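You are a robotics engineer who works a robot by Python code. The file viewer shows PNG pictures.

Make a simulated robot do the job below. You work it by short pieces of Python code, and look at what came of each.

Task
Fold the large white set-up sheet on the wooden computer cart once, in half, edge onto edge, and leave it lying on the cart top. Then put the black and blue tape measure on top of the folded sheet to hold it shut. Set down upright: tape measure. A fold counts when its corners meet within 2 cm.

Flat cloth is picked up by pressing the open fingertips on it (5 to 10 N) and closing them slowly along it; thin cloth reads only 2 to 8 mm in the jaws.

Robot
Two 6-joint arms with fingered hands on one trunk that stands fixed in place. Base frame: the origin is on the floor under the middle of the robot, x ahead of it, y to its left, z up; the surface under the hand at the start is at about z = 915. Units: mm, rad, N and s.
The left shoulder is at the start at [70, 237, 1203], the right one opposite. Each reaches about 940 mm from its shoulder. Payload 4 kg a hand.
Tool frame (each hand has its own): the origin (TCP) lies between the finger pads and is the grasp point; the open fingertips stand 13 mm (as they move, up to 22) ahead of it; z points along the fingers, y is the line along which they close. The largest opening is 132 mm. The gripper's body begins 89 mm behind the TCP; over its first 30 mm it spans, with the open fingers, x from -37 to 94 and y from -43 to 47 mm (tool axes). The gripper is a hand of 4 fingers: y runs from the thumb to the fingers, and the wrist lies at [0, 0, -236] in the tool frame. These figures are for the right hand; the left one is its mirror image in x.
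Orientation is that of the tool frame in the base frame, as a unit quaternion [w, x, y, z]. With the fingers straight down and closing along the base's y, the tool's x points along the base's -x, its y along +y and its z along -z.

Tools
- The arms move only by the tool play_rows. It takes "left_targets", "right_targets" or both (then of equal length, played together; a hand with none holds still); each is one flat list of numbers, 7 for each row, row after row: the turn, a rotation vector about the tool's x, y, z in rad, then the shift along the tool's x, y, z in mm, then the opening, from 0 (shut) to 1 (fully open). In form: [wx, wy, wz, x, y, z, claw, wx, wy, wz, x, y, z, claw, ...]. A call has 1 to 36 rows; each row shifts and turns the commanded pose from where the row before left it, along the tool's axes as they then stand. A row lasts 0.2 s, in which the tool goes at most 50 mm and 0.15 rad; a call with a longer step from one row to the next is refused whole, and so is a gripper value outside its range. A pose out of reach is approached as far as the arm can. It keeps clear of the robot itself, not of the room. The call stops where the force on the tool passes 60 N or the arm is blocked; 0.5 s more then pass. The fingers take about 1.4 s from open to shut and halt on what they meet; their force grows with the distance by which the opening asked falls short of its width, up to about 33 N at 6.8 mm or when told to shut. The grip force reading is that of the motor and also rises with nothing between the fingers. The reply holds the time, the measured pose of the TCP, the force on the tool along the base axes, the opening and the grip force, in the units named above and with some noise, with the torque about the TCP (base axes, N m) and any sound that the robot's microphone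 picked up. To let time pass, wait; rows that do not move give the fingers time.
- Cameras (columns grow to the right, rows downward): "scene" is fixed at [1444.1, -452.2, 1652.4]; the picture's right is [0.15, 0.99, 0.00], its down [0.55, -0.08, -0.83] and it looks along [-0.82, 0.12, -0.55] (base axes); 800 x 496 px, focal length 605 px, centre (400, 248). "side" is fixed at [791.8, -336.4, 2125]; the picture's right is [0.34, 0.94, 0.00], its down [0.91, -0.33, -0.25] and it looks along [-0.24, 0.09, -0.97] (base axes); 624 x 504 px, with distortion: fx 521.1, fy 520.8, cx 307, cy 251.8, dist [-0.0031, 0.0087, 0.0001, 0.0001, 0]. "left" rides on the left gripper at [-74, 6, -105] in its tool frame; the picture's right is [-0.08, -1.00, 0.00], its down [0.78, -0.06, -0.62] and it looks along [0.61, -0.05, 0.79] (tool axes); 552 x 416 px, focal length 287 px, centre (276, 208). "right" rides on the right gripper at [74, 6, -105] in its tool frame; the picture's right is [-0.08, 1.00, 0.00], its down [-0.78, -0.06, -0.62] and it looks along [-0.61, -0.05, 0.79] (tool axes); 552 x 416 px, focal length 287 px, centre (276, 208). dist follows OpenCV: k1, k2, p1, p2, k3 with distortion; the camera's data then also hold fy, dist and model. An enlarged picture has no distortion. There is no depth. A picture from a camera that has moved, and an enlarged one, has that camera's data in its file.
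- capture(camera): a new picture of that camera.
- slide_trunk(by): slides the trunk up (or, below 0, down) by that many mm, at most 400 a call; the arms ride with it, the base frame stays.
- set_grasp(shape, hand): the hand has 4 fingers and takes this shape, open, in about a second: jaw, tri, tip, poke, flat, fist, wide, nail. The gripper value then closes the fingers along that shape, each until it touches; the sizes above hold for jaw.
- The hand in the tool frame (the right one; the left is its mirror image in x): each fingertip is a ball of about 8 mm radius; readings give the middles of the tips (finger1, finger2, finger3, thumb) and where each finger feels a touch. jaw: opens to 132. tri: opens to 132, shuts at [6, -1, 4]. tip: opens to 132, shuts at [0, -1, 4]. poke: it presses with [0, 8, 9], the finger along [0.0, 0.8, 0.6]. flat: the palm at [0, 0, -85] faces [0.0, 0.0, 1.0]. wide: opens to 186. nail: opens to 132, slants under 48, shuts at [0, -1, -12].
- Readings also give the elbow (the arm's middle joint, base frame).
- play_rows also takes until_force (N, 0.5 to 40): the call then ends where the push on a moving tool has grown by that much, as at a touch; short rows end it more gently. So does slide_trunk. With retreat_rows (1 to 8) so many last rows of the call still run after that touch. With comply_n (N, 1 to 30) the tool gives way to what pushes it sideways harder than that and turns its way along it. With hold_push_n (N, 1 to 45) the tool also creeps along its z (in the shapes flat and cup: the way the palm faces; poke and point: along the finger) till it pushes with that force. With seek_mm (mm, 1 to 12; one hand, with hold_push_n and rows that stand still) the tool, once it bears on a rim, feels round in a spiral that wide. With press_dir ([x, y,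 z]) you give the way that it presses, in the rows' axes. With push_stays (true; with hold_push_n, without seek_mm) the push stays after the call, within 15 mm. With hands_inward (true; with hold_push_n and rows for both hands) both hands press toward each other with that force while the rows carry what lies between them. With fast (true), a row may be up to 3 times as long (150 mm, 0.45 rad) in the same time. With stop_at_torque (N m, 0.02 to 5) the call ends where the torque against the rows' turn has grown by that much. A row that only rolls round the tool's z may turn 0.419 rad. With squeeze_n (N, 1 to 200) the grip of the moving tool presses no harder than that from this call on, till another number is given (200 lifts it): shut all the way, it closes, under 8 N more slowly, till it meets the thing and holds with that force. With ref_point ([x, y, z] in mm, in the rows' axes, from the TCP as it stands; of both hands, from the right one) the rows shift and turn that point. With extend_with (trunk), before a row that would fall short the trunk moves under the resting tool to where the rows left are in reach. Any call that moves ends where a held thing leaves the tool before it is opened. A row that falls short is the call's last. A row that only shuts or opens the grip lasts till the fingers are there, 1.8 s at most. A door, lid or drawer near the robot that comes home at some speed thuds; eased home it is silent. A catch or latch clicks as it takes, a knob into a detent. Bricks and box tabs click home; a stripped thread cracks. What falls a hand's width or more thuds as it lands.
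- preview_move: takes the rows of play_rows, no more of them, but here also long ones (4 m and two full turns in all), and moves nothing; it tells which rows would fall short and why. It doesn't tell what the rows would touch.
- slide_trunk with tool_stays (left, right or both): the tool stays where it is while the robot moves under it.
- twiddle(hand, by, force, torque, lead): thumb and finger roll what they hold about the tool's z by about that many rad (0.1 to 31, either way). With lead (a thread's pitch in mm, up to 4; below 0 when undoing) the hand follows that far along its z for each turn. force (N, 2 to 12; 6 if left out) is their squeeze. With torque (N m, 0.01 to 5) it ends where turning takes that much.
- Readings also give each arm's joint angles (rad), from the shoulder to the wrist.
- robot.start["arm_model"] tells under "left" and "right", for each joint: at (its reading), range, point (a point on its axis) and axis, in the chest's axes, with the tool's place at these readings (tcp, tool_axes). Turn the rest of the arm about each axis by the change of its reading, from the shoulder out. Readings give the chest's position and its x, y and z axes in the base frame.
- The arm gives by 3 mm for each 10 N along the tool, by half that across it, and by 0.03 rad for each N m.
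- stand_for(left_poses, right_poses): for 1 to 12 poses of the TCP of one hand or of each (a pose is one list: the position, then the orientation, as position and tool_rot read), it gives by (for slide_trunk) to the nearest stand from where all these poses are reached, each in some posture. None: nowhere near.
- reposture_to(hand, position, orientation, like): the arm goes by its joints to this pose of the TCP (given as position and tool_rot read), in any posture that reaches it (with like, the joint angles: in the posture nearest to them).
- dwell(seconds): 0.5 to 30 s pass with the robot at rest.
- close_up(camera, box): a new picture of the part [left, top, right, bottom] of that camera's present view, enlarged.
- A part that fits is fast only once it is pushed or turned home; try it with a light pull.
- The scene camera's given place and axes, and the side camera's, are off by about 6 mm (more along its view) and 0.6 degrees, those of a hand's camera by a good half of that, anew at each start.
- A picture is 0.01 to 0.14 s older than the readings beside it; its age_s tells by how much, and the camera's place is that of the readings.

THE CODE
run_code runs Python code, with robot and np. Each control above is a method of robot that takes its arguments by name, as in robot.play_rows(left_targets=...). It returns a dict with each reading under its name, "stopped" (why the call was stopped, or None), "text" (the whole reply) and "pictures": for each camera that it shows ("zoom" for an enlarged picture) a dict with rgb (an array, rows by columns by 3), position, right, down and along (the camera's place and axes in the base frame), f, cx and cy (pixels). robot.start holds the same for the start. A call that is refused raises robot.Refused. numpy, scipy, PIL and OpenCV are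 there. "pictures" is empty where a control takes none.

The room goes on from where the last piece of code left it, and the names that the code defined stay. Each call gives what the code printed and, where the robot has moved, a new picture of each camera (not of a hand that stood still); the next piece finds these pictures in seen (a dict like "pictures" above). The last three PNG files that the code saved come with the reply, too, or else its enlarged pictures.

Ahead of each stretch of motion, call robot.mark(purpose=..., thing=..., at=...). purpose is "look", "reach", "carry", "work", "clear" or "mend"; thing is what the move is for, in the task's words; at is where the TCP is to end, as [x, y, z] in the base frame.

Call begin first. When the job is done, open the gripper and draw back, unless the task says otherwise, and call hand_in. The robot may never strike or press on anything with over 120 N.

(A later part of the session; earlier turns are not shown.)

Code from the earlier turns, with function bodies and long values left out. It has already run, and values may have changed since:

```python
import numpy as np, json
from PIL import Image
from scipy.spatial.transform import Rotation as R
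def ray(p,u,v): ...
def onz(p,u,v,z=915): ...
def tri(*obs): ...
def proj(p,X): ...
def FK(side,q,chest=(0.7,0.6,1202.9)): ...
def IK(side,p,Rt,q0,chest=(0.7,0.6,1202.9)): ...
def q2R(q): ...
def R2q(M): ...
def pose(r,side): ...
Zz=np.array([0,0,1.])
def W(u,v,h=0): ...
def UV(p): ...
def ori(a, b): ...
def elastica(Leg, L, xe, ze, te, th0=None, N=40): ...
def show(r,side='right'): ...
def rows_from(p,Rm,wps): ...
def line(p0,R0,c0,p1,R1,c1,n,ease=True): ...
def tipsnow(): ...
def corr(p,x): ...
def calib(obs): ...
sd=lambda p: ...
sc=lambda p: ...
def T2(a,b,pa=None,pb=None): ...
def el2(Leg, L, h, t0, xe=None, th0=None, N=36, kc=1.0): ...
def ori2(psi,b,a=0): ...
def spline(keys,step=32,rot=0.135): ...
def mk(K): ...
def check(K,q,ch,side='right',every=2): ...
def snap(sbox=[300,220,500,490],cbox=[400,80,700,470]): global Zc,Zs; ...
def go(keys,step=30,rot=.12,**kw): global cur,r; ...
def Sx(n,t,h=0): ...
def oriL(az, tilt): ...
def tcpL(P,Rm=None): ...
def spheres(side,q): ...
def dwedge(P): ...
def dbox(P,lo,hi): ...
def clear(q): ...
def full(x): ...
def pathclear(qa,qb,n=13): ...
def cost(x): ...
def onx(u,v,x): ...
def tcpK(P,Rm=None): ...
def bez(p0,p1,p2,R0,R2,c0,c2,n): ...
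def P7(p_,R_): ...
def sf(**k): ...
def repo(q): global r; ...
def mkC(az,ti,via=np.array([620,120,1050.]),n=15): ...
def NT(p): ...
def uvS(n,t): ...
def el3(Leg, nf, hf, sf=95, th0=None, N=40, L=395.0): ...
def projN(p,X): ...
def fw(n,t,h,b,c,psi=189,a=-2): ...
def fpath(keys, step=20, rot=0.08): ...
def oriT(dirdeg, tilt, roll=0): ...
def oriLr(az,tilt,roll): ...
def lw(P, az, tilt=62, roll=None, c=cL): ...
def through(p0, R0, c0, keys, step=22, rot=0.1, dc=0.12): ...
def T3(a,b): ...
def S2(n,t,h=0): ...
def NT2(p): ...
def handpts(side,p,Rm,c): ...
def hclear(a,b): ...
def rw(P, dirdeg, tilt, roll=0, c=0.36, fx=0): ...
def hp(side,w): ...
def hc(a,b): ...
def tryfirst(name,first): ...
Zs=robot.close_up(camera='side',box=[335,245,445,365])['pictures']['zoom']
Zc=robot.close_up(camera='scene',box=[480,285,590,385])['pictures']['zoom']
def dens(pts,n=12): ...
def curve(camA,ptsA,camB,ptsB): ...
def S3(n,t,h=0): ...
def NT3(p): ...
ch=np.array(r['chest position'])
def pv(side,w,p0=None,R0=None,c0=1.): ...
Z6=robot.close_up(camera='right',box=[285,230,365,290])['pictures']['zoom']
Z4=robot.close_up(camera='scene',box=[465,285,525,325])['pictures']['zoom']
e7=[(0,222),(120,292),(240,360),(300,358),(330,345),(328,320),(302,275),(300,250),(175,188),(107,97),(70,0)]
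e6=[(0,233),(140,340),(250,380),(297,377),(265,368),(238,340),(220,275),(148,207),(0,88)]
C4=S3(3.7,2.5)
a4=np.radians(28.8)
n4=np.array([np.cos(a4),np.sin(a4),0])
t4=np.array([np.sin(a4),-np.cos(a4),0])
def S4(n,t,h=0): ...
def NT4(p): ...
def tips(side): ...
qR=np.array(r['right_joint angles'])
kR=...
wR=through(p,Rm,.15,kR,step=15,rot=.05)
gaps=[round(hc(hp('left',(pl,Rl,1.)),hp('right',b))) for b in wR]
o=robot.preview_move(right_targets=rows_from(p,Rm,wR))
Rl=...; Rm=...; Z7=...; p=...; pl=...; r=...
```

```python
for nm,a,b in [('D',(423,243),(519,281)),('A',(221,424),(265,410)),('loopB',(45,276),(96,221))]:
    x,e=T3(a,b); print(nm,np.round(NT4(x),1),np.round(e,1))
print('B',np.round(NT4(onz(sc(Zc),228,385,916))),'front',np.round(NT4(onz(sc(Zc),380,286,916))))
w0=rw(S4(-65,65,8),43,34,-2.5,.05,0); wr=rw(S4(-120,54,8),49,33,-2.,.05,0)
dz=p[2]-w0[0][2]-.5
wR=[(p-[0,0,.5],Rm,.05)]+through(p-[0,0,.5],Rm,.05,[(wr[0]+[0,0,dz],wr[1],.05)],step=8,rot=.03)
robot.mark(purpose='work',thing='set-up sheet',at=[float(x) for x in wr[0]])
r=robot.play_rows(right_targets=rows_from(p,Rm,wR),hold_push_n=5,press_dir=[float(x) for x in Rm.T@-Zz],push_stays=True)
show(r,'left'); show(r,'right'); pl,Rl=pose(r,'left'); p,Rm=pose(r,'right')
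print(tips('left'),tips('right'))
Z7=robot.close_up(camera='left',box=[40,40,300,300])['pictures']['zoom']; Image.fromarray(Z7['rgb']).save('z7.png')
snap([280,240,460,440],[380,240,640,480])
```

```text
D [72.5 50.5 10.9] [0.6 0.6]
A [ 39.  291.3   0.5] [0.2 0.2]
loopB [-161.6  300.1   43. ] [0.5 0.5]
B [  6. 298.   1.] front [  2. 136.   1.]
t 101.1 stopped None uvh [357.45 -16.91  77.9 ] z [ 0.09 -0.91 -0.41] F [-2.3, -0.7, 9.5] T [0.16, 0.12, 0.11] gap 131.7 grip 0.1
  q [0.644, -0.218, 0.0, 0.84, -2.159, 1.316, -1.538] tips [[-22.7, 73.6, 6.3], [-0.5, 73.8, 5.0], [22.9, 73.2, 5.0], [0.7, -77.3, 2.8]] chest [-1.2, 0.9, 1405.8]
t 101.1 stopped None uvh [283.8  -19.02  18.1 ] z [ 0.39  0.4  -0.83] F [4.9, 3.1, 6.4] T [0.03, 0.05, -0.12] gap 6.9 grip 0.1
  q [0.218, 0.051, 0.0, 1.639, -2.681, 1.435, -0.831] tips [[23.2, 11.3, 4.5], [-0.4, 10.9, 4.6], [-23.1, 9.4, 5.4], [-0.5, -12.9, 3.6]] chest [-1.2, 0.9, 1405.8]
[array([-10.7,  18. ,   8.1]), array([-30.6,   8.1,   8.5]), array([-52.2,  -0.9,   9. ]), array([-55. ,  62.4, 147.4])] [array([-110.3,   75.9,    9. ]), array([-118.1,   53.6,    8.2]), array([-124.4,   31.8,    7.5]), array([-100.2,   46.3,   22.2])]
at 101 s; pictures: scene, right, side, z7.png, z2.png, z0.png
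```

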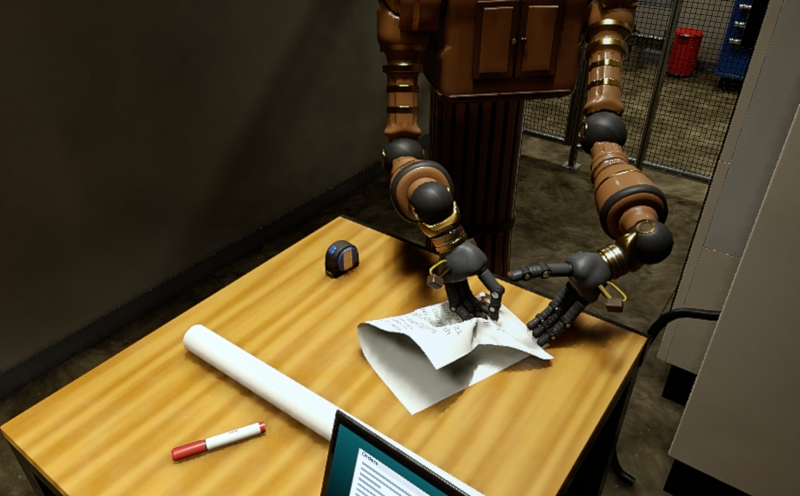

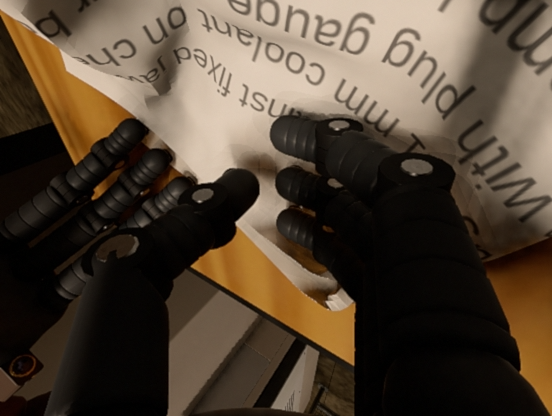

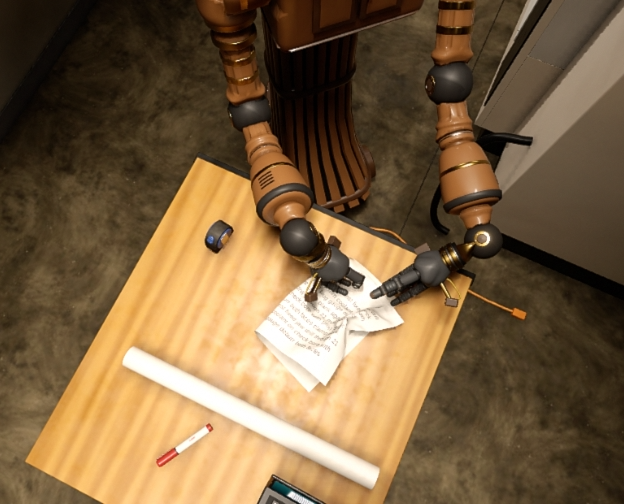

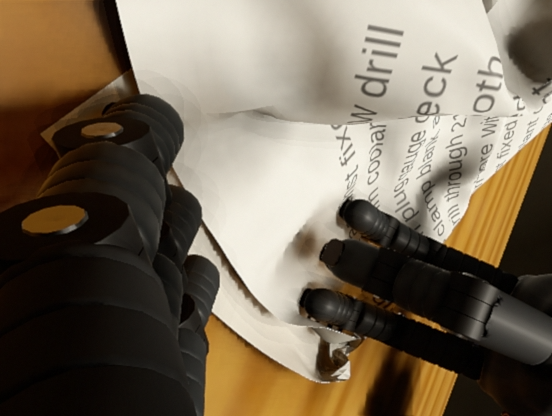

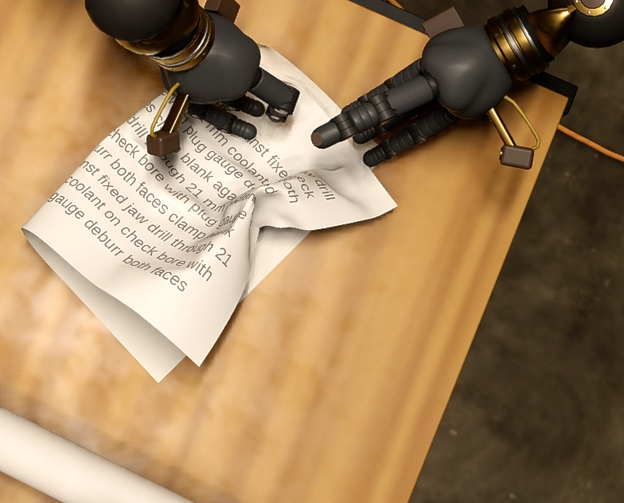

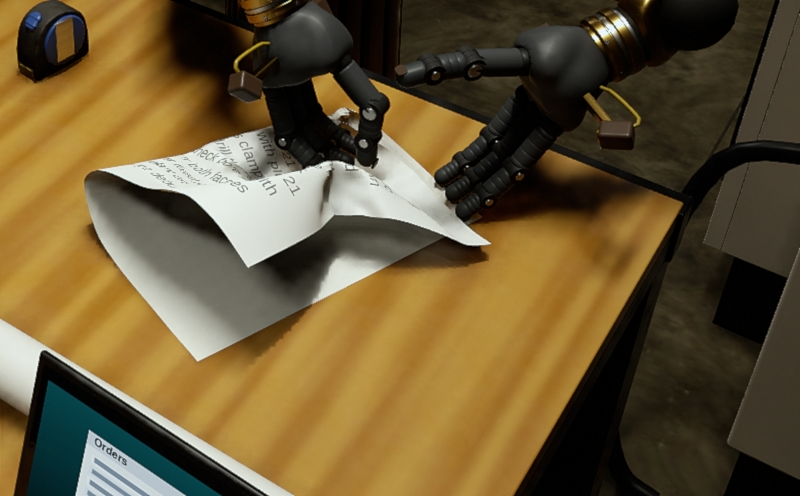

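```python
for nm,a,b in [('D',(397,207),(490,243)),('A',(199,367),(248,267)),('loopB',(22,228),(85,180)),('ridge',(260,227),(333,215)),('B',(158,382),(198,361))]:
    x,e=T3(a,b); print(nm,np.round(NT4(x),1),np.round(e,1))
print('front',[np.round(NT4(onz(sc(Zc),*a,916))) for a in [(320,299),(443,238)]],[np.round(NT4(onz(sd(Zs),*a,916))) for a in [(243,300),(308,231)]],'C',np.round(NT4(onz(Z7,42,133,916))),np.round(NT4(onz(Z7,130,72,916))))
Z6=robot.close_up(camera='right',box=[265,225,385,315])['pictures']['zoom']; Image.fromarray(Z6['rgb']).save('z6.png')
Z8=robot.close_up(camera='left',box=[150,195,260,285])['pictures']['zoom']; Image.fromarray(Z8['rgb']).save('z8.png')
Z5=robot.close_up(camera='right',box=[40,30,260,200])['pictures']['zoom']; Image.fromarray(Z5['rgb']).save('z5.png')
print(r['text'][:600])
```

```text
D [33.9 42.1 18.4] [0.6 0.6]
A [ -9.9 269.8  92.5] [0.1 0.1]
loopB [-204.4  282.4   48. ] [0. 0.]
ridge [-48.2 142.9  45.2] [1.5 1.5]
B [-26.7 301.4  -0. ] [0.2 0.2]
front [array([-17., 185.,   1.]), array([-5., 54.,  1.])] [array([-17., 196.,   1.]), array([-12., 109.,   1.])] C [5. 4. 1.] [ 3. 29.  1.]
t: 101.1
left_position: [658.2, -109.3, 992.9]
left_tool_rot: [0.027, -0.042, 0.838, -0.544]
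left_wrist_force: [-2.3, -0.7, 9.5]
left_still pressing with: 9
left_wrist_torque: [0.16, 0.12, 0.11]
left_finger_gap: 131.7
left_grip_force: 0.1
left_shape: jaw
left_fingertips: [[-22.7, 73.6, 6.3], [-0.5, 73.8, 5.0], [22.9, 73.2, 5.0], [0.7, -77.3, 2.8]]
left_joint angles: [0.644, -0.218, 0.0, 0.84, -2.159, 1.316, -1.538]
left_elbow: [305.3, 159.4, 1145.8]
right_position: [605.7, -161.0, 933.1]
right_tool_rot: [-0.263, 0.899, -0.329, 0.118]
right_wrist_force: [4.9, 3.1, 6.4]
right_still pressing with
at 101 s; pictures: z6.png, z8.png, z5.png
```

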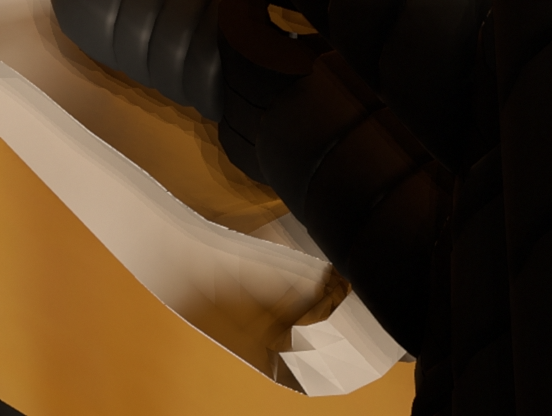

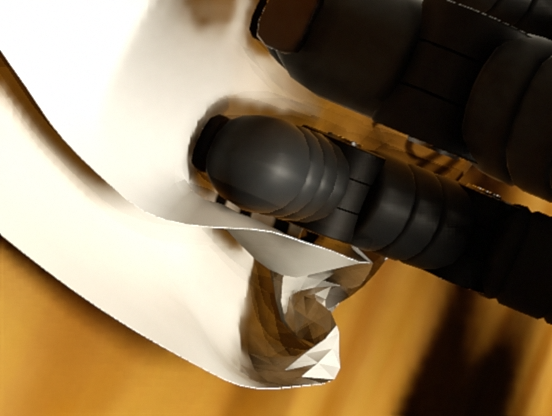

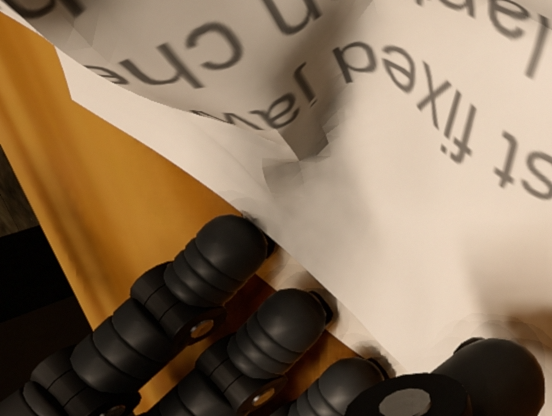

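```python
C5=S4(5,4); a5=np.radians(22.7); n5=np.array([np.cos(a5),np.sin(a5),0]); t5=np.array([np.sin(a5),-np.cos(a5),0])
def S5(n,t,h=0): return C5+n*n5+t*t5+h*Zz
def NT5(p): d=np.array(p)-C5; return np.array([d@n5,d@t5,p[2]-915])
NTc=NT5
def tips(side):
    P,M=pose(r,side); return [np.round(NTc(P+M@np.array(v)),1) for v in r[side+'_fingertips']]
def curve(camA,ptsA,camB,ptsB):
    o=[]
    for a in ptsA:
        c=[tri((camA,*a),(camB,*b)) for b in dens(ptsB,20)]
        x,e=min(c,key=lambda k:k[1][0]); o.append(x); print(a,np.round(NTc(x),1),np.round(e[0],1))
    return o
print(C5,tips('left'),tips('right'))
curve(sd(Zs),[(397,207),(370,217),(340,225),(312,229),(285,227)],sc(Zc),[(490,243),(475,246),(445,238),(420,226),(380,218),(333,215)])
qL=np.array(r['left_joint angles'])
for P in ((22,50,8),(22,50,35),(12,25,8),(2,16,8)):
  for az,tl in ((96,66),(102,68),(108,70),(102,72)):
    w=lw(S5(*P),az,tl,10,1.); q=IK('left',w[0],w[1],qL,ch); print(P,az,tl,np.round(q[0],2),round(q[1],1),pv('left',w)[:90].replace('\n',' '),round(hc(hp('left',w),hp('right',(p,Rm,.05)))))
```

```text
[685.37 -63.16 915.  ] [array([-14.1,  15.6,   8.1]), array([-35. ,   7.9,   8.5]), array([-57.4,   1.3,   9. ]), array([-53.4,  64.4, 147.4])] [array([-107. ,   83.7,    9. ]), array([-117.1,   62.4,    8.2]), array([-125.7,   41.4,    7.5]), array([-100.1,   53.3,   22.2])]
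(397, 207) [32.8 34.9 18.4] 0.6
(370, 217) [22.8 60.1 23.7] 0.1
(340, 225) [ 9.4 88.4 41.6] 0.1
(312, 229) [ -4.7 110.2  49.1] 0.2
(285, 227) [-22.3 126.7  47.2] 0.2
(22, 50, 8) 96 66 [ 1.02 -0.21  0.    0.18 -2.02  1.14 -1.63] 18.3 left hand would fall short: row 3, 4 (row 3: the arm is stretched; short by 18.0 mm and 0. 58
(22, 50, 8) 102 68 [ 1.   -0.21  0.    0.18 -1.94  1.09 -1.63] 6.8 left hand would fall short: row 3, 4 (row 3: the arm is stretched; short by 7.0 mm and 0.0 57
(22, 50, 8) 108 70 [ 0.84 -0.22  0.    0.45 -1.97  1.06 -1.5 ] 0.0 every row is in reach left fingertips at the last pose, as now bent (base frame): [[727.0, 55
(22, 50, 8) 102 72 [ 0.98 -0.2   0.    0.18 -1.86  1.1  -1.69] 7.1 left hand would fall short: row 3, 4 (row 3: the arm is stretched; short by 8.0 mm and 0.0 57
(22, 50, 35) 96 66 [ 1.06 -0.21  0.    0.18 -2.02  1.18 -1.59] 10.5 left hand would fall short: row 4, 5 (row 4: the arm is stretched; short by 14.0 mm and 0. 54
(22, 50, 35) 102 68 [ 0.96 -0.21  0.    0.33 -2.    1.16 -1.52] 0.0 left hand would fall short: row 5 (row 5: the arm is stretched; short by 3.0 mm and 0.0 ra 52
(22, 50, 35) 108 70 [ 0.78 -0.23  0.    0.64 -2.05  1.12 -1.37] 0.0 every row is in reach left fingertips at the last pose, as now bent (base frame): [[727.0, 51
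(22, 50, 35) 102 72 [ 0.94 -0.2   0.    0.33 -1.91  1.16 -1.58] 0.0 every row is in reach left fingertips at the last pose, as now bent (base frame): [[727.0, 52
(12, 25, 8) 96 66 [ 1.01 -0.19  0.    0.18 -2.    1.21 -1.65] 4.4 left hand would fall short: row 3 (row 3: the arm is stretched; short by 8.0 mm and 0.035  58
(12, 25, 8) 102 68 [ 0.82 -0.19  0.    0.52 -2.03  1.21 -1.48] 0.0 every row is in reach left fingertips at the last pose, as now bent (base frame): [[708.0, 55
(12, 25, 8) 108 70 [ 0.69 -0.2   0.    0.73 -2.04  1.15 -1.39] 0.0 every row is in reach left fingertips at the last pose, as now bent (base frame): [[709.0, 52
(12, 25, 8) 102 72 [ 0.81 -0.17  0.    0.5  -1.94  1.21 -1.54] 0.0 every row is in reach left fingertips at the last pose, as now bent (base frame): [[708.0, 55
(2, 16, 8) 96 66 [ 0.88 -0.18  0.    0.43 -2.05  1.29 -1.54] 0.0 every row is in reach left fingertips at the last pose, as now bent (base frame): [[696.0, 55
(2, 16, 8) 102 68 [ 0.73 -0.19  0.    0.68 -2.06  1.25 -1.42] 0.0 every row is in reach left fingertips at the last pose, as now bent (base frame): [[696.0, 52
(2, 16, 8) 108 70 [ 0.62 -0.2   0.    0.84 -2.07  1.18 -1.35] 0.0 every row is in reach left fingertips at the last pose, as now bent (base frame): [[696.0, 48
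(2, 16, 8) 102 72 [ 0.72 -0.17  0.    0.67 -1.97  1.24 -1.47] 0.0 every row is in reach left fingertips at the last pose, as now bent (base frame): [[696.0, 52
at 101 s; pictures: scene, side
```

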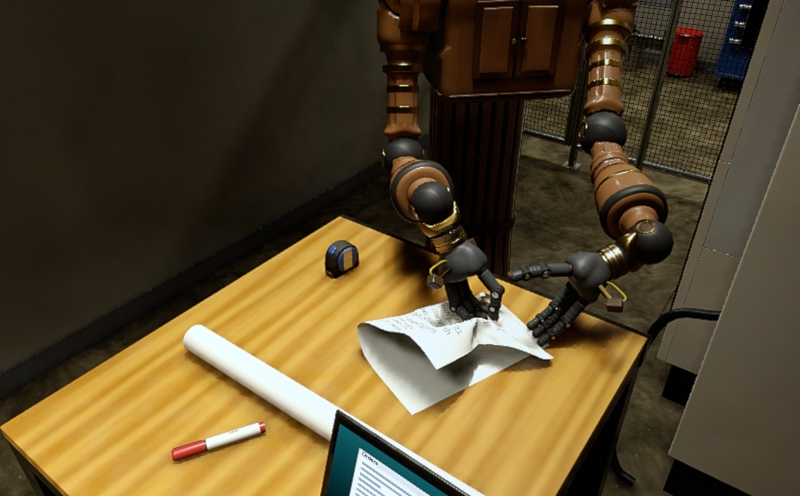

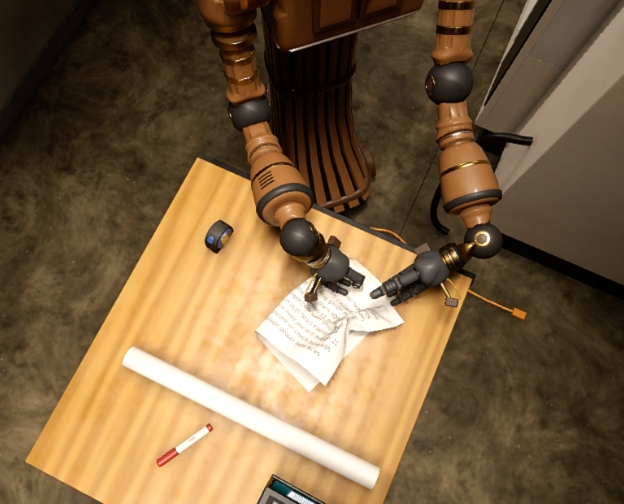

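```python
def rotabout(p,Rm,P,rv):
    Q=R.from_rotvec(rv).as_matrix(); return P+Q@(p-P),Q@Rm
Pm=p+Rm@np.array(r['right_fingertips'][1]); d=np.array([np.cos(np.radians(229)),np.sin(np.radians(229)),0])
p1,R1=rotabout(p,Rm,Pm,-d*np.radians(1.8))
robot.mark(purpose='work',thing='set-up sheet',at=[float(x) for x in p1])
r=robot.play_rows(right_targets=rows_from(p,Rm,[(p1,R1,.05)]*3),hold_push_n=18,press_dir=[float(x) for x in Rm.T@-Zz],push_stays=True)
show(r,'right'); pl,Rl=pose(r,'left'); p,Rm=pose(r,'right')
kL=[lw(S5(-13,10,17),98,66,2,1.),lw(S5(0,10,36),103,68,7,1.),lw(S5(20,40,42),109,70,10,1.)]
wL=through(pl,Rl,1.,kL,step=14,rot=.08)
print([round(hc(hp('left',a),hp('right',(p,Rm,.05)))) for a in wL])
o=robot.preview_move(left_targets=rows_from(pl,Rl,wL)); print(o['text'][:160])
if o['text'].startswith('every row'):
    robot.mark(purpose='reach',thing='set-up sheet',at=[float(x) for x in wL[-1][0]])
    r=robot.play_rows(left_targets=rows_from(pl,Rl,wL))
    show(r,'left'); show(r,'right'); pl,Rl=pose(r,'left'); p,Rm=pose(r,'right')
    print(tips('left'),tips('right'))
    snap([300,250,440,400],[400,270,600,430])
```

```text
t 102.5 stopped None uvh [282.55 -20.18  16.5 ] z [ 0.37  0.41 -0.84] F [1.3, 1.4, 18.6] T [0.01, 0.18, -0.12] gap 7.2 grip 0.1
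  q [0.232, 0.059, 0.0, 1.614, -2.656, 1.445, -0.817] tips [[23.8, 9.5, 4.5], [-0.2, 10.0, 4.1], [-23.0, 9.6, 3.4], [-0.5, -12.9, 3.6]] chest [-1.6, 0.1, 1407.3]
[48, 48, 49, 50, 50, 51, 52]
every row is in reach
left fingertips at the last pose, as now bent (base frame): [[720.0, -91.0, 951.0], [699.0, -99.0, 955.0], [677.0, -106.0, 960.0], [739.0,
t 105.5 stopped None uvh [395.3   29.64 110.5 ] z [ 0.25 -0.91 -0.34] F [-0.9, -0.4, -1.4] T [0.0, 0.01, 0.01] gap 131.9 grip 0.1
  q [0.745, -0.218, 0.0, 0.712, -2.07, 1.134, -1.323] tips [[-22.6, 74.8, 5.2], [-0.5, 73.8, 5.0], [22.8, 75.1, 5.2], [0.4, -75.9, 3.5]] chest [-2.5, 1.3, 1405.6]
t 105.5 stopped None uvh [283.38 -19.31  18.8 ] z [ 0.37  0.41 -0.83] F [0.9, 2.1, 19.6] T [0.02, 0.23, -0.07] gap 7.3 grip 0.0
  q [0.236, 0.059, 0.0, 1.618, -2.655, 1.452, -0.815] tips [[22.7, 12.6, 4.8], [0.4, 11.8, 5.7], [-23.1, 12.4, 5.2], [-0.5, -12.9, 3.6]] chest [-2.5, 1.3, 1405.6]
[array([21.1, 39.5, 35.6]), array([-0.4, 38.2, 40.5]), array([-23.5,  36.5,  43.4]), array([ 20.6,  89.8, 179.5])] [array([-108.8,   83.3,    8. ]), array([-117.6,   62.8,    7.5]), array([-128.6,   42.1,    7.5]), array([-100.5,   53.3,   22.9])]
at 106 s; pictures: scene, left, side, z2.png, z0.png
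```

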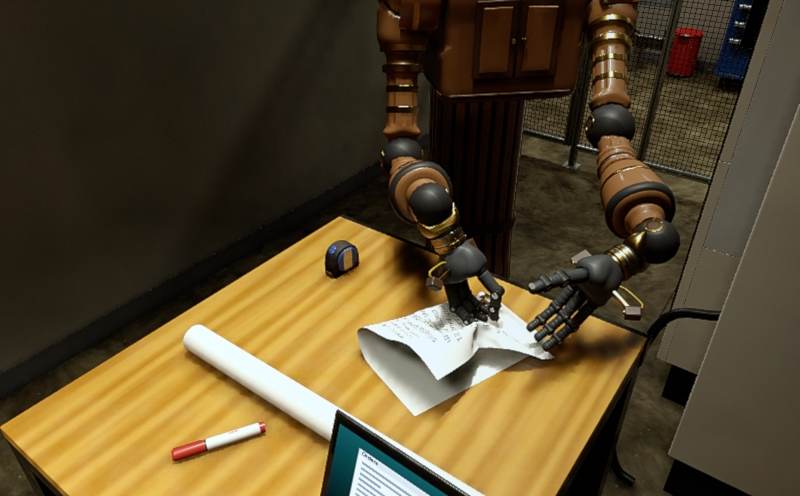

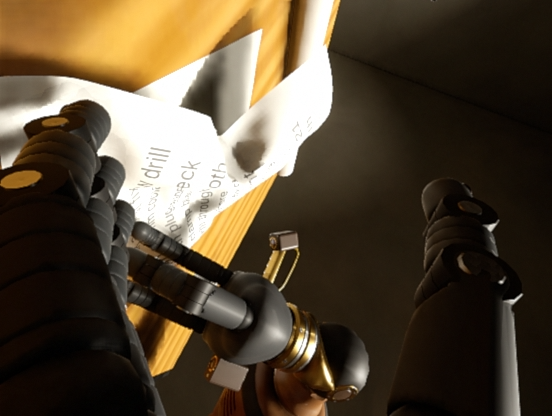

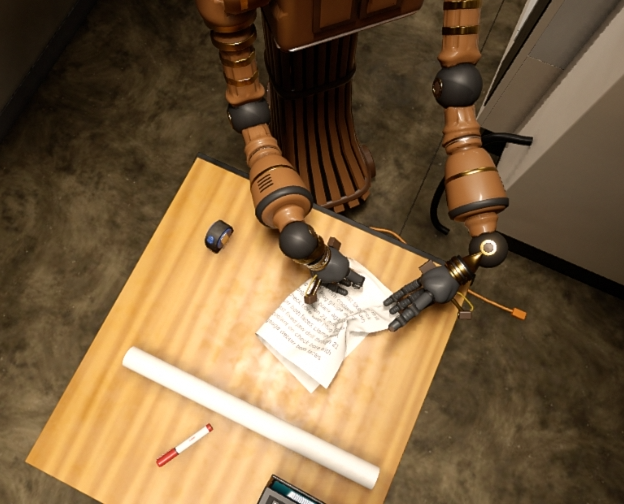

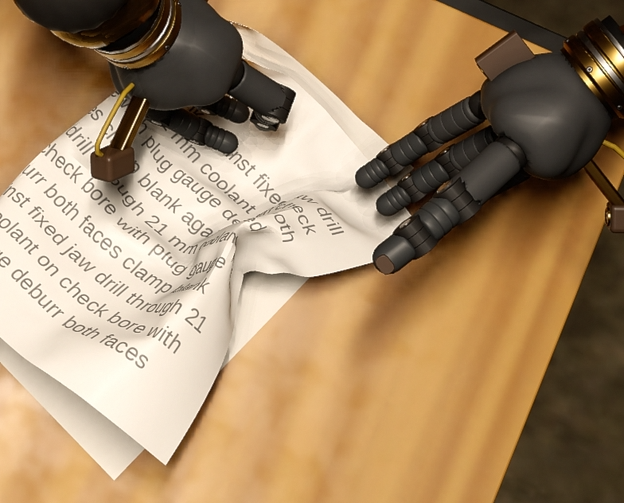

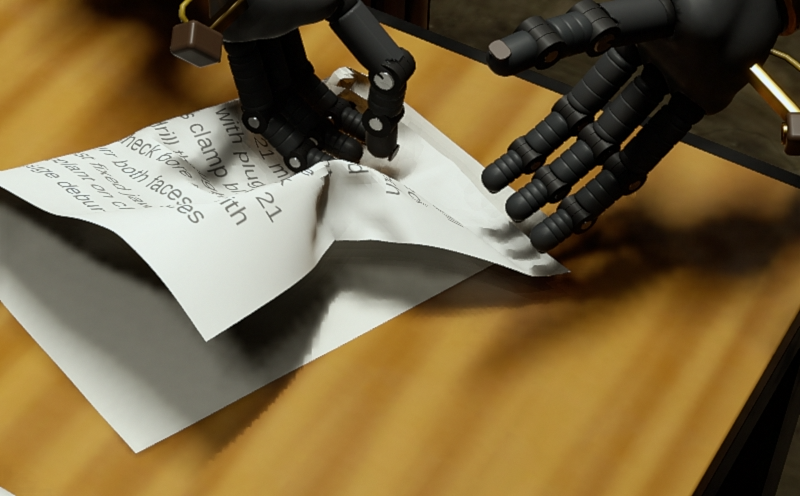

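```python
Z5=robot.close_up(camera='right',box=[20,20,260,200])['pictures']['zoom']; Image.fromarray(Z5['rgb']).save('z5.png')
Z4=robot.close_up(camera='scene',box=[500,310,580,375])['pictures']['zoom']; Image.fromarray(Z4['rgb']).save('z4.png')
for h in (10,14,18,22): print(h,np.round(NT5(onz(sc(Zc),570,271,915+h)),1),np.round(proj(Z5,onz(sc(Zc),570,271,915+h))))
print('B',np.round(NT5(T3((114,480),(136,453))[0]),1),'A',np.round(NT5(T3((165,465),(207,341))[0]),1))
print('front',[np.round(NT5(onz(sc(Zc),*a,916)),1) for a in [(305,364),(492,264)]],[np.round(NT5(onz(sd(Zs),*a,916)),1) for a in [(228,366),(307,280)]])
print('side',[np.round(NT5(onz(sd(Zs),*a,916)),1) for a in [(388,147),(345,100),(300,62)]],[np.round(NT5(onz(sc(Zc),*a,916)),1) for a in [(487,170),(450,138)]])
```

```text
10 [27.4 26.  10. ] [175. 162.]
14 [30.2 29.4 14. ] [151. 149.]
18 [33.1 32.9 18. ] [126. 135.]
22 [35.9 36.3 22. ] [100. 121.]
B [  5.3 297.4   0.8] A [ 19.5 267.3  76.1]
front [array([  0.8, 188.2,   1. ]), array([-6., 52.,  1.])] [array([  2.4, 189.4,   1. ]), array([ -3.1, 109.1,   1. ])]
side [array([-31.3,   2.4,   1. ]), array([-75.8,   1.1,   1. ]), array([-117.1,    5.4,    1. ])] [array([-69.4,   0. ,   1. ]), array([-104.1,   -0.6,    1. ])]
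at 106 s; pictures: z5.png, z4.png
```

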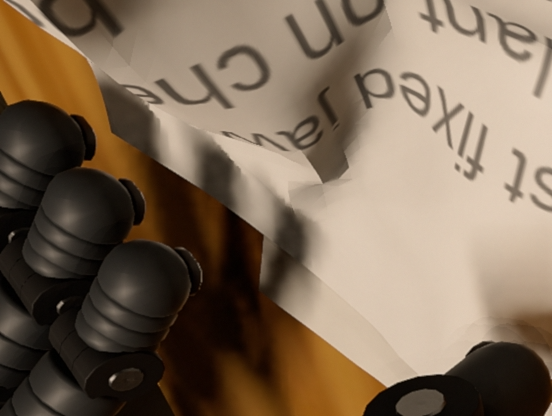

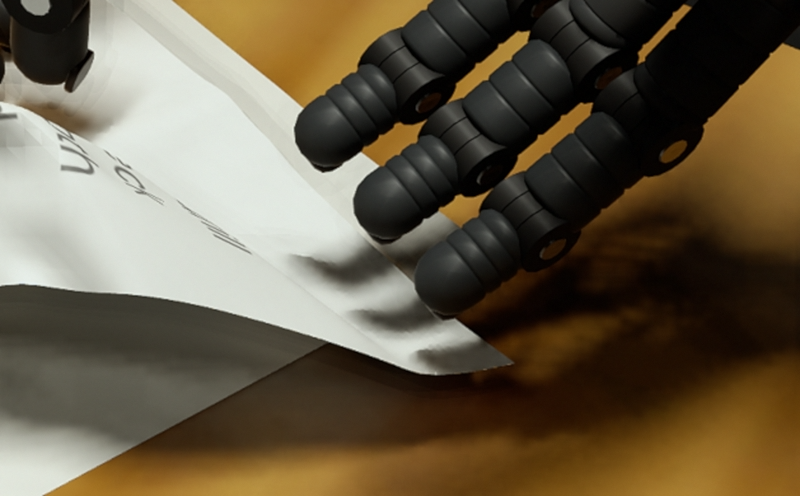

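```python
print('C by right cam',np.round(NT5(onz(Z5,260,290,916)),1),np.round(NT5(onz(Z5,263,235,916)),1),np.round(NT5(onz(Z5,385,385,916)),1),'D',np.round(NT5(onz(Z5,112,132,933)),1))
f0=tips('left')[0]; wn=lw(S5(20,40,42),109,70,10,1.); off=(pl+Rl@np.array([-23,74,5.]))-S5(20,40,42); print('offset',np.round(off,1))
kL=[lw(S5(22.5,44,31),109,70,13,1.),lw(S5(23,44.5,18),109,70,16,1.),lw(S5(23,44.5,11),109,70,17,1.)]
wL=through(pl,Rl,1.,kL,step=9,rot=.05)
o=robot.preview_move(left_targets=rows_from(pl,Rl,wL+through(*wL[-1],[lw(S5(-5,12,8),110,70,17,1.),lw(S5(-5,12,8),110,70,0,1.)]))); print(o['text'][:260])
```

```text
C by right cam [  9.6 -12.4   1. ] [ 5.6 12.4  1. ] [-45.3  -9.2   1. ] D [39.7 30.  18. ]
offset [ 1.4  1.  -5.7]
left hand would fall short: row 5, 10 (row 5: the arm is stretched; short by 4.0 mm and 0.0 rad; the last pose is in reach with the trunk moved by 50.0 mm; with extend_with the robot looks for a place from which the rows are in reach)
left fingertips at the la
at 106 s; pictures: scene, side
```

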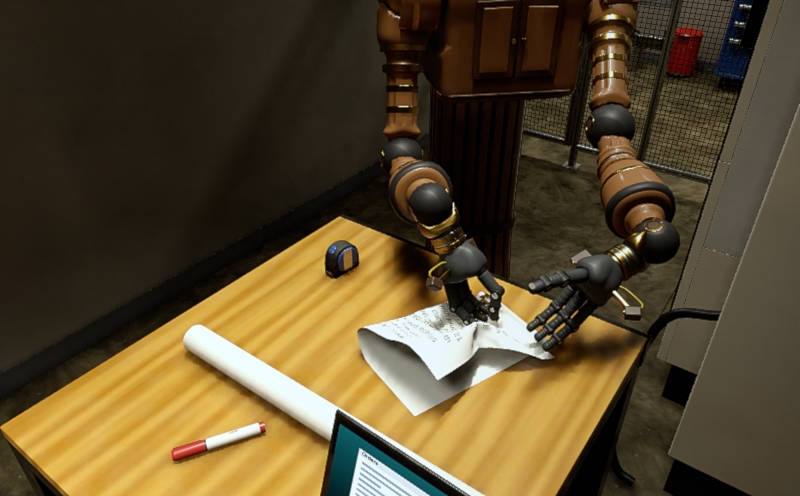

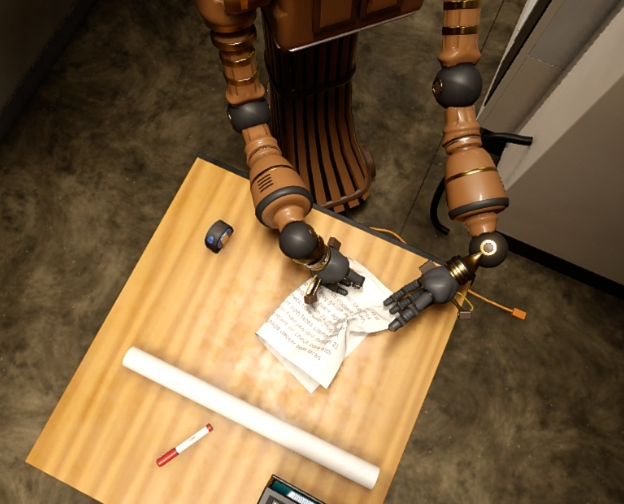

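```python
qL=np.array(r['left_joint angles']); ch=np.array(r['chest position'])
for P in ((23,44.5,6),(-5,12,6)):
  for az,tl,ro in ((109,70,10),(113,70,12),(113,70,17),(116,72,15),(113,72,0),(110,70,0),(118,72,18)):
    w=lw(S5(*P),az,tl,ro,1.); q=IK('left',w[0],w[1],qL,ch); print(P,az,tl,ro,np.round(q[0],2),round(q[1],1),pv('left',w)[:80].replace('\n',' '))
```

```text
(23, 44.5, 6) 109 70 10 [ 0.83 -0.21  0.    0.48 -1.97  1.06 -1.49] 0.0 every row is in reach left fingertips at the last pose, as now bent (base frame)
(23, 44.5, 6) 113 70 12 [ 0.77 -0.22  0.    0.58 -2.01  1.02 -1.39] 0.0 every row is in reach left fingertips at the last pose, as now bent (base frame)
(23, 44.5, 6) 113 70 17 [ 0.87 -0.2   0.    0.39 -1.92  1.02 -1.41] 0.0 every row is in reach left fingertips at the last pose, as now bent (base frame)
(23, 44.5, 6) 116 72 15 [ 0.73 -0.22  0.    0.62 -1.96  0.99 -1.35] 0.0 every row is in reach left fingertips at the last pose, as now bent (base frame)
(23, 44.5, 6) 113 72 0 [ 0.61 -0.25  0.    0.81 -2.07  0.99 -1.52] 0.0 every row is in reach left fingertips at the last pose, as now bent (base frame)
(23, 44.5, 6) 110 70 0 [ 0.66 -0.24  0.    0.75 -2.09  1.03 -1.52] 0.0 every row is in reach left fingertips at the last pose, as now bent (base frame)
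(23, 44.5, 6) 118 72 18 [ 0.74 -0.21  0.    0.61 -1.95  0.97 -1.3 ] 0.0 every row is in reach left fingertips at the last pose, as now bent (base frame)
(-5, 12, 6) 109 70 10 [ 0.59 -0.21  0.    0.89 -2.08  1.17 -1.32] 0.0 every row is in reach left fingertips at the last pose, as now bent (base frame)
(-5, 12, 6) 113 70 12 [ 0.56 -0.22  0.    0.94 -2.1   1.12 -1.25] 0.0 every row is in reach left fingertips at the last pose, as now bent (base frame)
(-5, 12, 6) 113 70 17 [ 0.61 -0.2   0.    0.86 -2.06  1.14 -1.2 ] 0.0 every row is in reach left fingertips at the last pose, as now bent (base frame)
(-5, 12, 6) 116 72 15 [ 0.54 -0.21  0.    0.96 -2.06  1.08 -1.21] 0.0 every row is in reach left fingertips at the last pose, as now bent (base frame)
(-5, 12, 6) 113 72 0 [ 0.45 -0.25  0.    1.08 -2.13  1.07 -1.43] 0.0 left hand would fall short: row 3, 4 (row 3: the arm would meet the robot's body
(-5, 12, 6) 110 70 0 [ 0.49 -0.24  0.    1.05 -2.16  1.12 -1.43] 0.0 left hand would fall short: row 3, 4 (row 3: the arm would meet the robot's body
(-5, 12, 6) 118 72 18 [ 0.54 -0.21  0.    0.95 -2.05  1.06 -1.15] 0.0 every row is in reach left fingertips at the last pose, as now bent (base frame)
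at 106 s; pictures: scene, side
```

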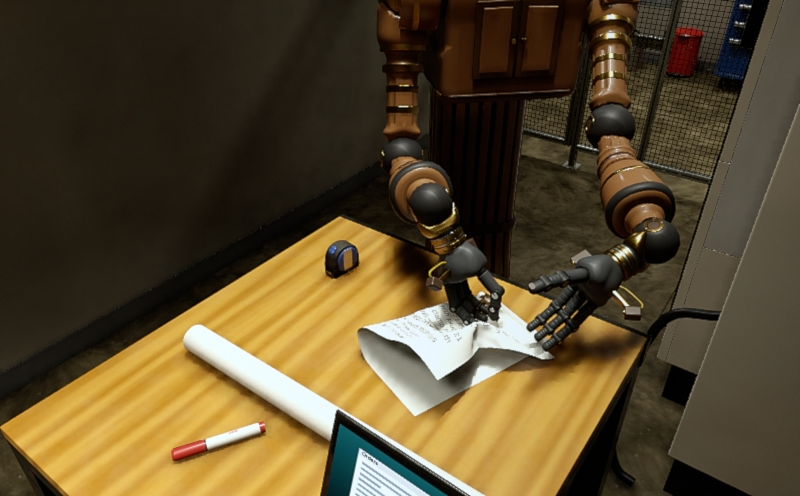

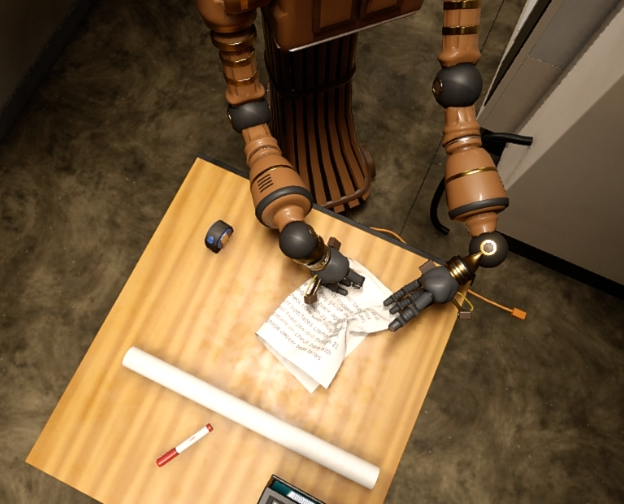

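```python
kL=[lw(S5(22,46,31),112,70,12,1.),lw(S5(22.5,46.3,18),114,70,14,1.),lw(S5(22.5,46.3,9.5),114,70,14,1.)]
wL=through(pl,Rl,1.,kL,step=9,rot=.05)
robot.mark(purpose='reach',thing='set-up sheet',at=[float(x) for x in wL[-1][0]])
r=robot.play_rows(left_targets=rows_from(pl,Rl,wL))
show(r,'left'); pl,Rl=pose(r,'left'); p,Rm=pose(r,'right')
print(tips('left'),tips('right'))
Z5=robot.close_up(camera='right',box=[20,20,260,200])['pictures']['zoom']; Image.fromarray(Z5['rgb']).save('z5.png')
snap([350,270,440,360],[490,305,580,380])
```

```text
t 107.0 stopped None uvh [398.94  38.34  84.8 ] z [ 0.31 -0.89 -0.33] F [0.3, -0.5, -0.2] T [-0.01, 0.0, -0.01] gap 131.9 grip 0.1
  q [0.757, -0.223, 0.0, 0.607, -2.019, 1.019, -1.335] tips [[-22.6, 74.8, 5.2], [-0.5, 73.8, 5.0], [22.8, 75.1, 5.2], [0.4, -75.9, 3.5]] chest [-2.2, 1.3, 1405.6]
[array([21.5, 45.4,  9.4]), array([ 0.3, 46. , 15.7]), array([-22.6,  46.3,  20. ]), array([ 34.2,  95.1, 153. ])] [array([-108.8,   83.3,    8.2]), array([-118.5,   62.2,    7.8]), array([-128.7,   42. ,    7.7]), array([-100.6,   53.3,   23.1])]
at 107 s; pictures: scene, left, side, z5.png, z2.png, z0.png
```

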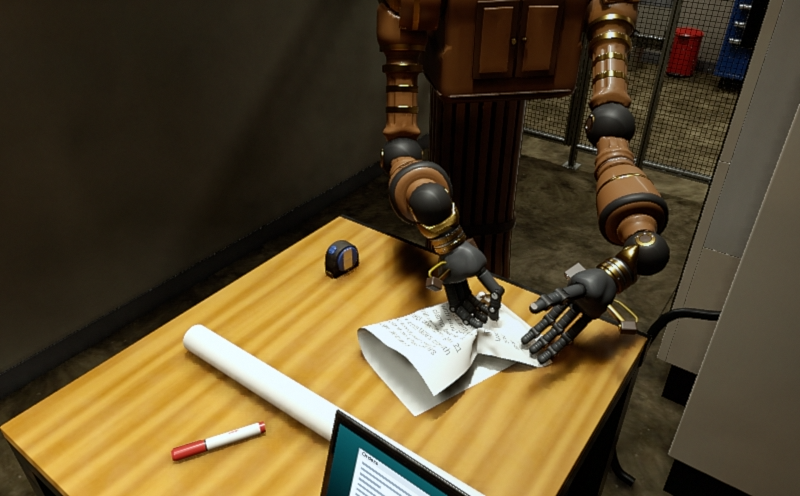

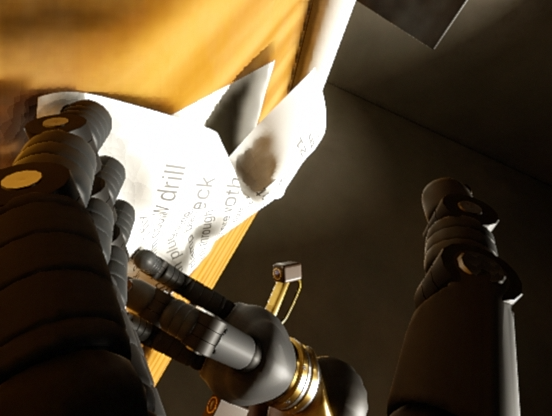

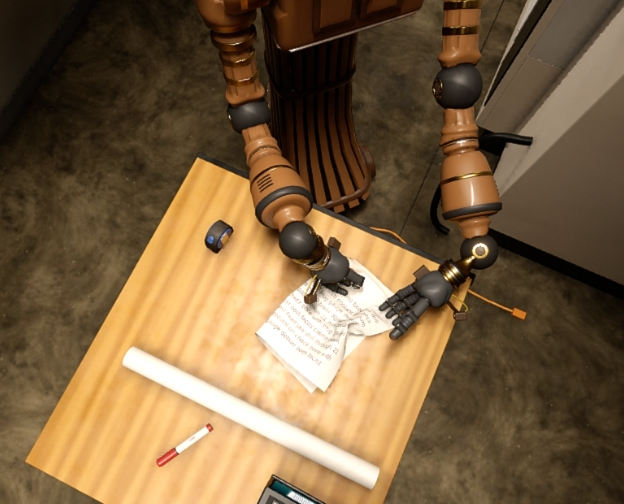

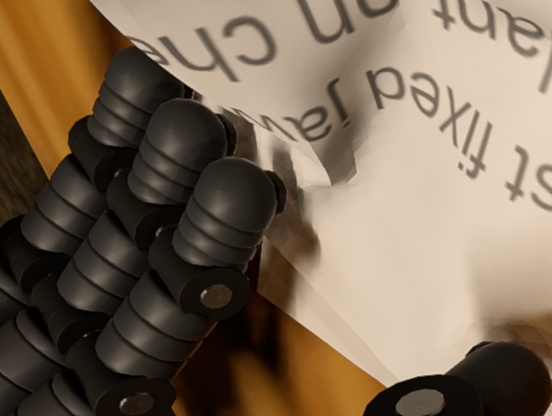

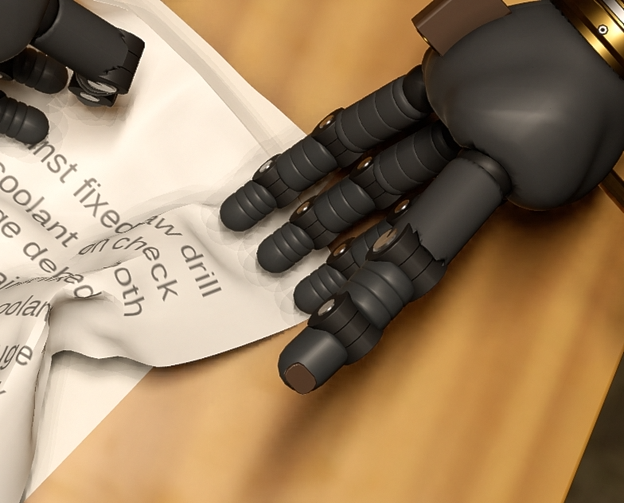

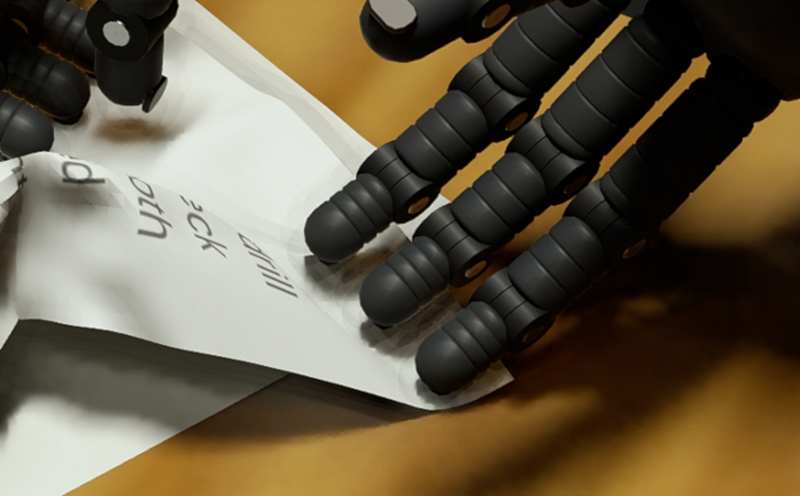

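```python
print('C',[np.round(NT5(onz(sc(Zc),441,196,915+h)),1) for h in (1,5)],'D',[np.round(NT5(onz(sc(Zc),513,379,915+h)),1) for h in (1,5)],'edge',np.round(NT5(onz(sd(Zs),300,324,917)),1),np.round(NT5(onz(sc(Zc),435,410,917)),1),'low',np.round(NT5(onz(sd(Zs),152,367,916)),1),np.round(NT5(onz(sc(Zc),288,373,916)),1))
w0=lw(S5(22.5,46.3,9.5),114,70,14,1.); dp=pl-w0[0]
f0=tips('left')[0]
def LW(n,t,h,az,ro,tl=70):
    M=lw(S5(n,t,h),az,tl,ro,1.)[1]; return S5(n,t,h)-M@np.array(r['left_fingertips'][0]),M,1.
kL=[LW(13,26,7.5,112,15),LW(-2.5,13,7.5,110,15)]
w1=(pl-[0,0,1.8],Rl,1.)
wL=[w1]*2+through(*w1,kL,step=7,rot=.04)
o=robot.preview_move(left_targets=rows_from(pl,Rl,wL)); print(len(wL),o['text'][:100])
if o['text'].startswith('every row'):
    robot.mark(purpose='work',thing='set-up sheet',at=[float(x) for x in wL[-1][0]])
    r=robot.play_rows(left_targets=rows_from(pl,Rl,wL),hold_push_n=2.5,press_dir=[float(x) for x in Rl.T@-Zz],push_stays=True)
    show(r,'left'); pl,Rl=pose(r,'left'); p,Rm=pose(r,'right')
    print(tips('left'),tips('right'))
    Z5=robot.close_up(camera='right',box=[60,40,340,250])['pictures']['zoom']; Image.fromarray(Z5['rgb']).save('z5.png')
    snap([340,255,430,345],[470,290,580,380])
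```

```text
C [array([-36.1,  -2.2,   1. ]), array([-33. ,   1.4,   5. ])] D [array([27.5, 30.8,  1. ]), array([30.3, 34.1,  5. ])] edge [25.7 58.8  2. ] [26.3 56.8  2. ] low [ -2.9 116.2   1. ] [-4.6 79.6  1. ]
9 every row is in reach
left fingertips at the last pose, as now bent (base frame): [[689.0, -77.0, 92
t 109.6 stopped None uvh [390.02   1.88  83.2 ] z [ 0.23 -0.91 -0.33] F [1.2, 0.0, 3.9] T [0.07, -0.1, -0.05] gap 131.6 grip 0.0
  q [0.648, -0.194, 0.0, 0.801, -2.049, 1.169, -1.271] tips [[-23.0, 72.0, 4.8], [-0.5, 73.8, 5.0], [22.8, 75.1, 5.2], [0.4, -75.9, 3.5]] chest [-2.3, 1.2, 1405.6]
[array([ 0. , 16.4, 10.3]), array([-22.1,  14.8,  14.4]), array([-44.9,  13.4,  19.1]), array([ 10.5,  66.5, 151.1])] [array([-107.5,   83.7,    9. ]), array([-117.9,   61.9,    8.6]), array([-127.6,   41.8,    8.1]), array([-100.9,   53.5,   22.7])]
at 110 s; pictures: scene, left, side, z5.png, z2.png, z0.png
```

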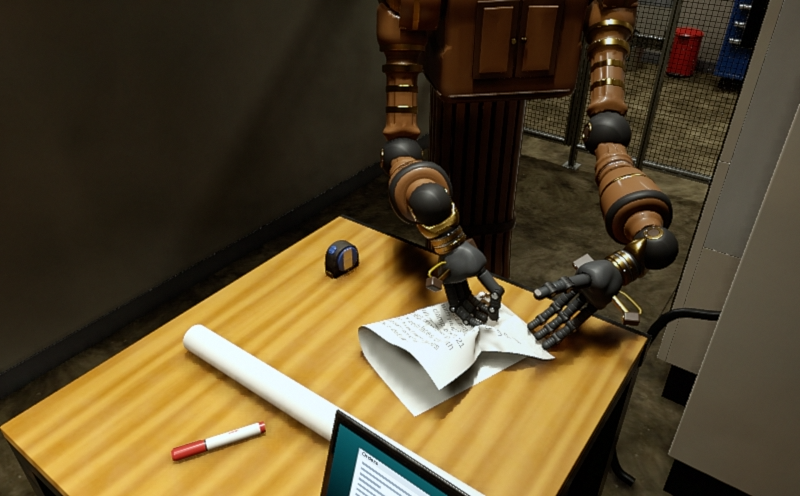

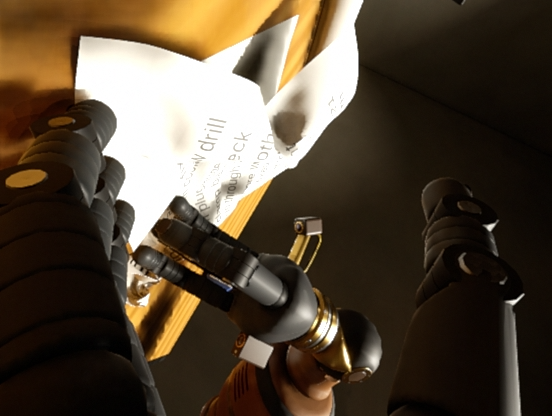

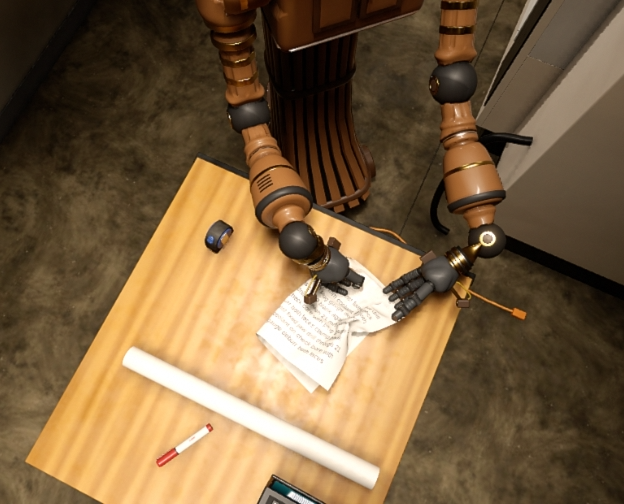

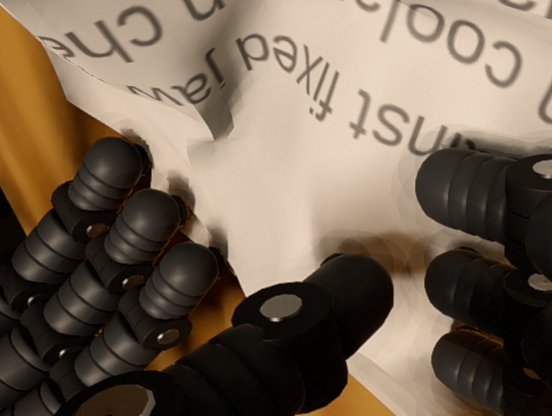

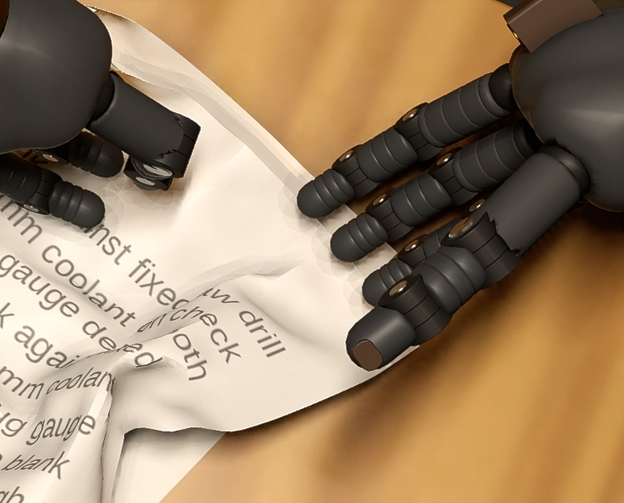

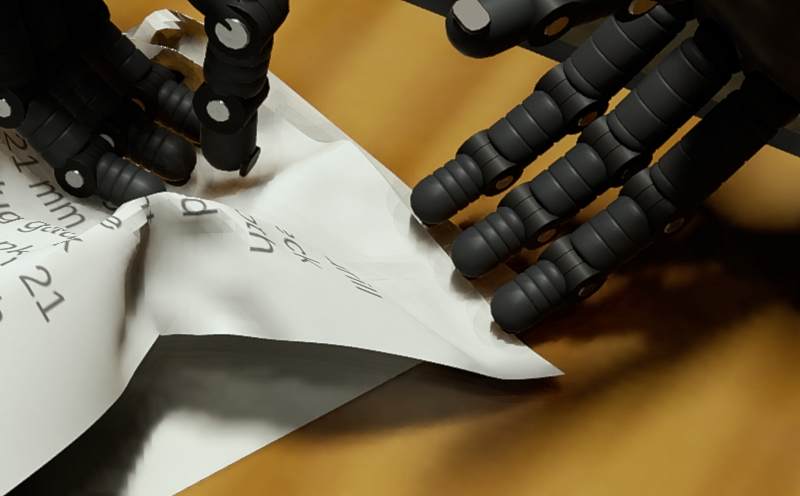

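```python
Z7=robot.close_up(camera='left',box=[40,10,340,236])['pictures']['zoom']; Image.fromarray(Z7['rgb']).save('z7.png')
x,e=tri((sc(Zc),565,374),(seen['left'],79,37)); print('D',np.round(NT5(x),1),e)
curve(sd(Zs),[(200,120),(260,185),(297,222),(330,262),(412,347),(330,393),(232,431),(130,430)],sc(Zc),[(270,100),(355,143),(425,230),(490,305),(565,374),(505,379),(420,360),(300,340),(160,335)])
snap([280,240,460,440],[380,240,640,480])
```

```text
D [27.2 21.3  2.3] [3.57 3.57]
(200, 120) [-114.1   -2.2 -103.6] 0.0
(260, 185) [-66.8  29.1  31.2] 0.0
(297, 222) [-45.7  26.4  21.2] 0.0
(330, 262) [-24.7  27.2  17.1] 0.1
(412, 347) [23.5 25.   8.3] 0.1
(330, 393) [12.8 76.7 75.7] 0.0
(232, 431) [ -2.7 124.5 134.2] 0.1
(130, 430) [-30.5 138.9  33.4] 0.5
at 110 s; pictures: z7.png, z2.png, z0.png
```

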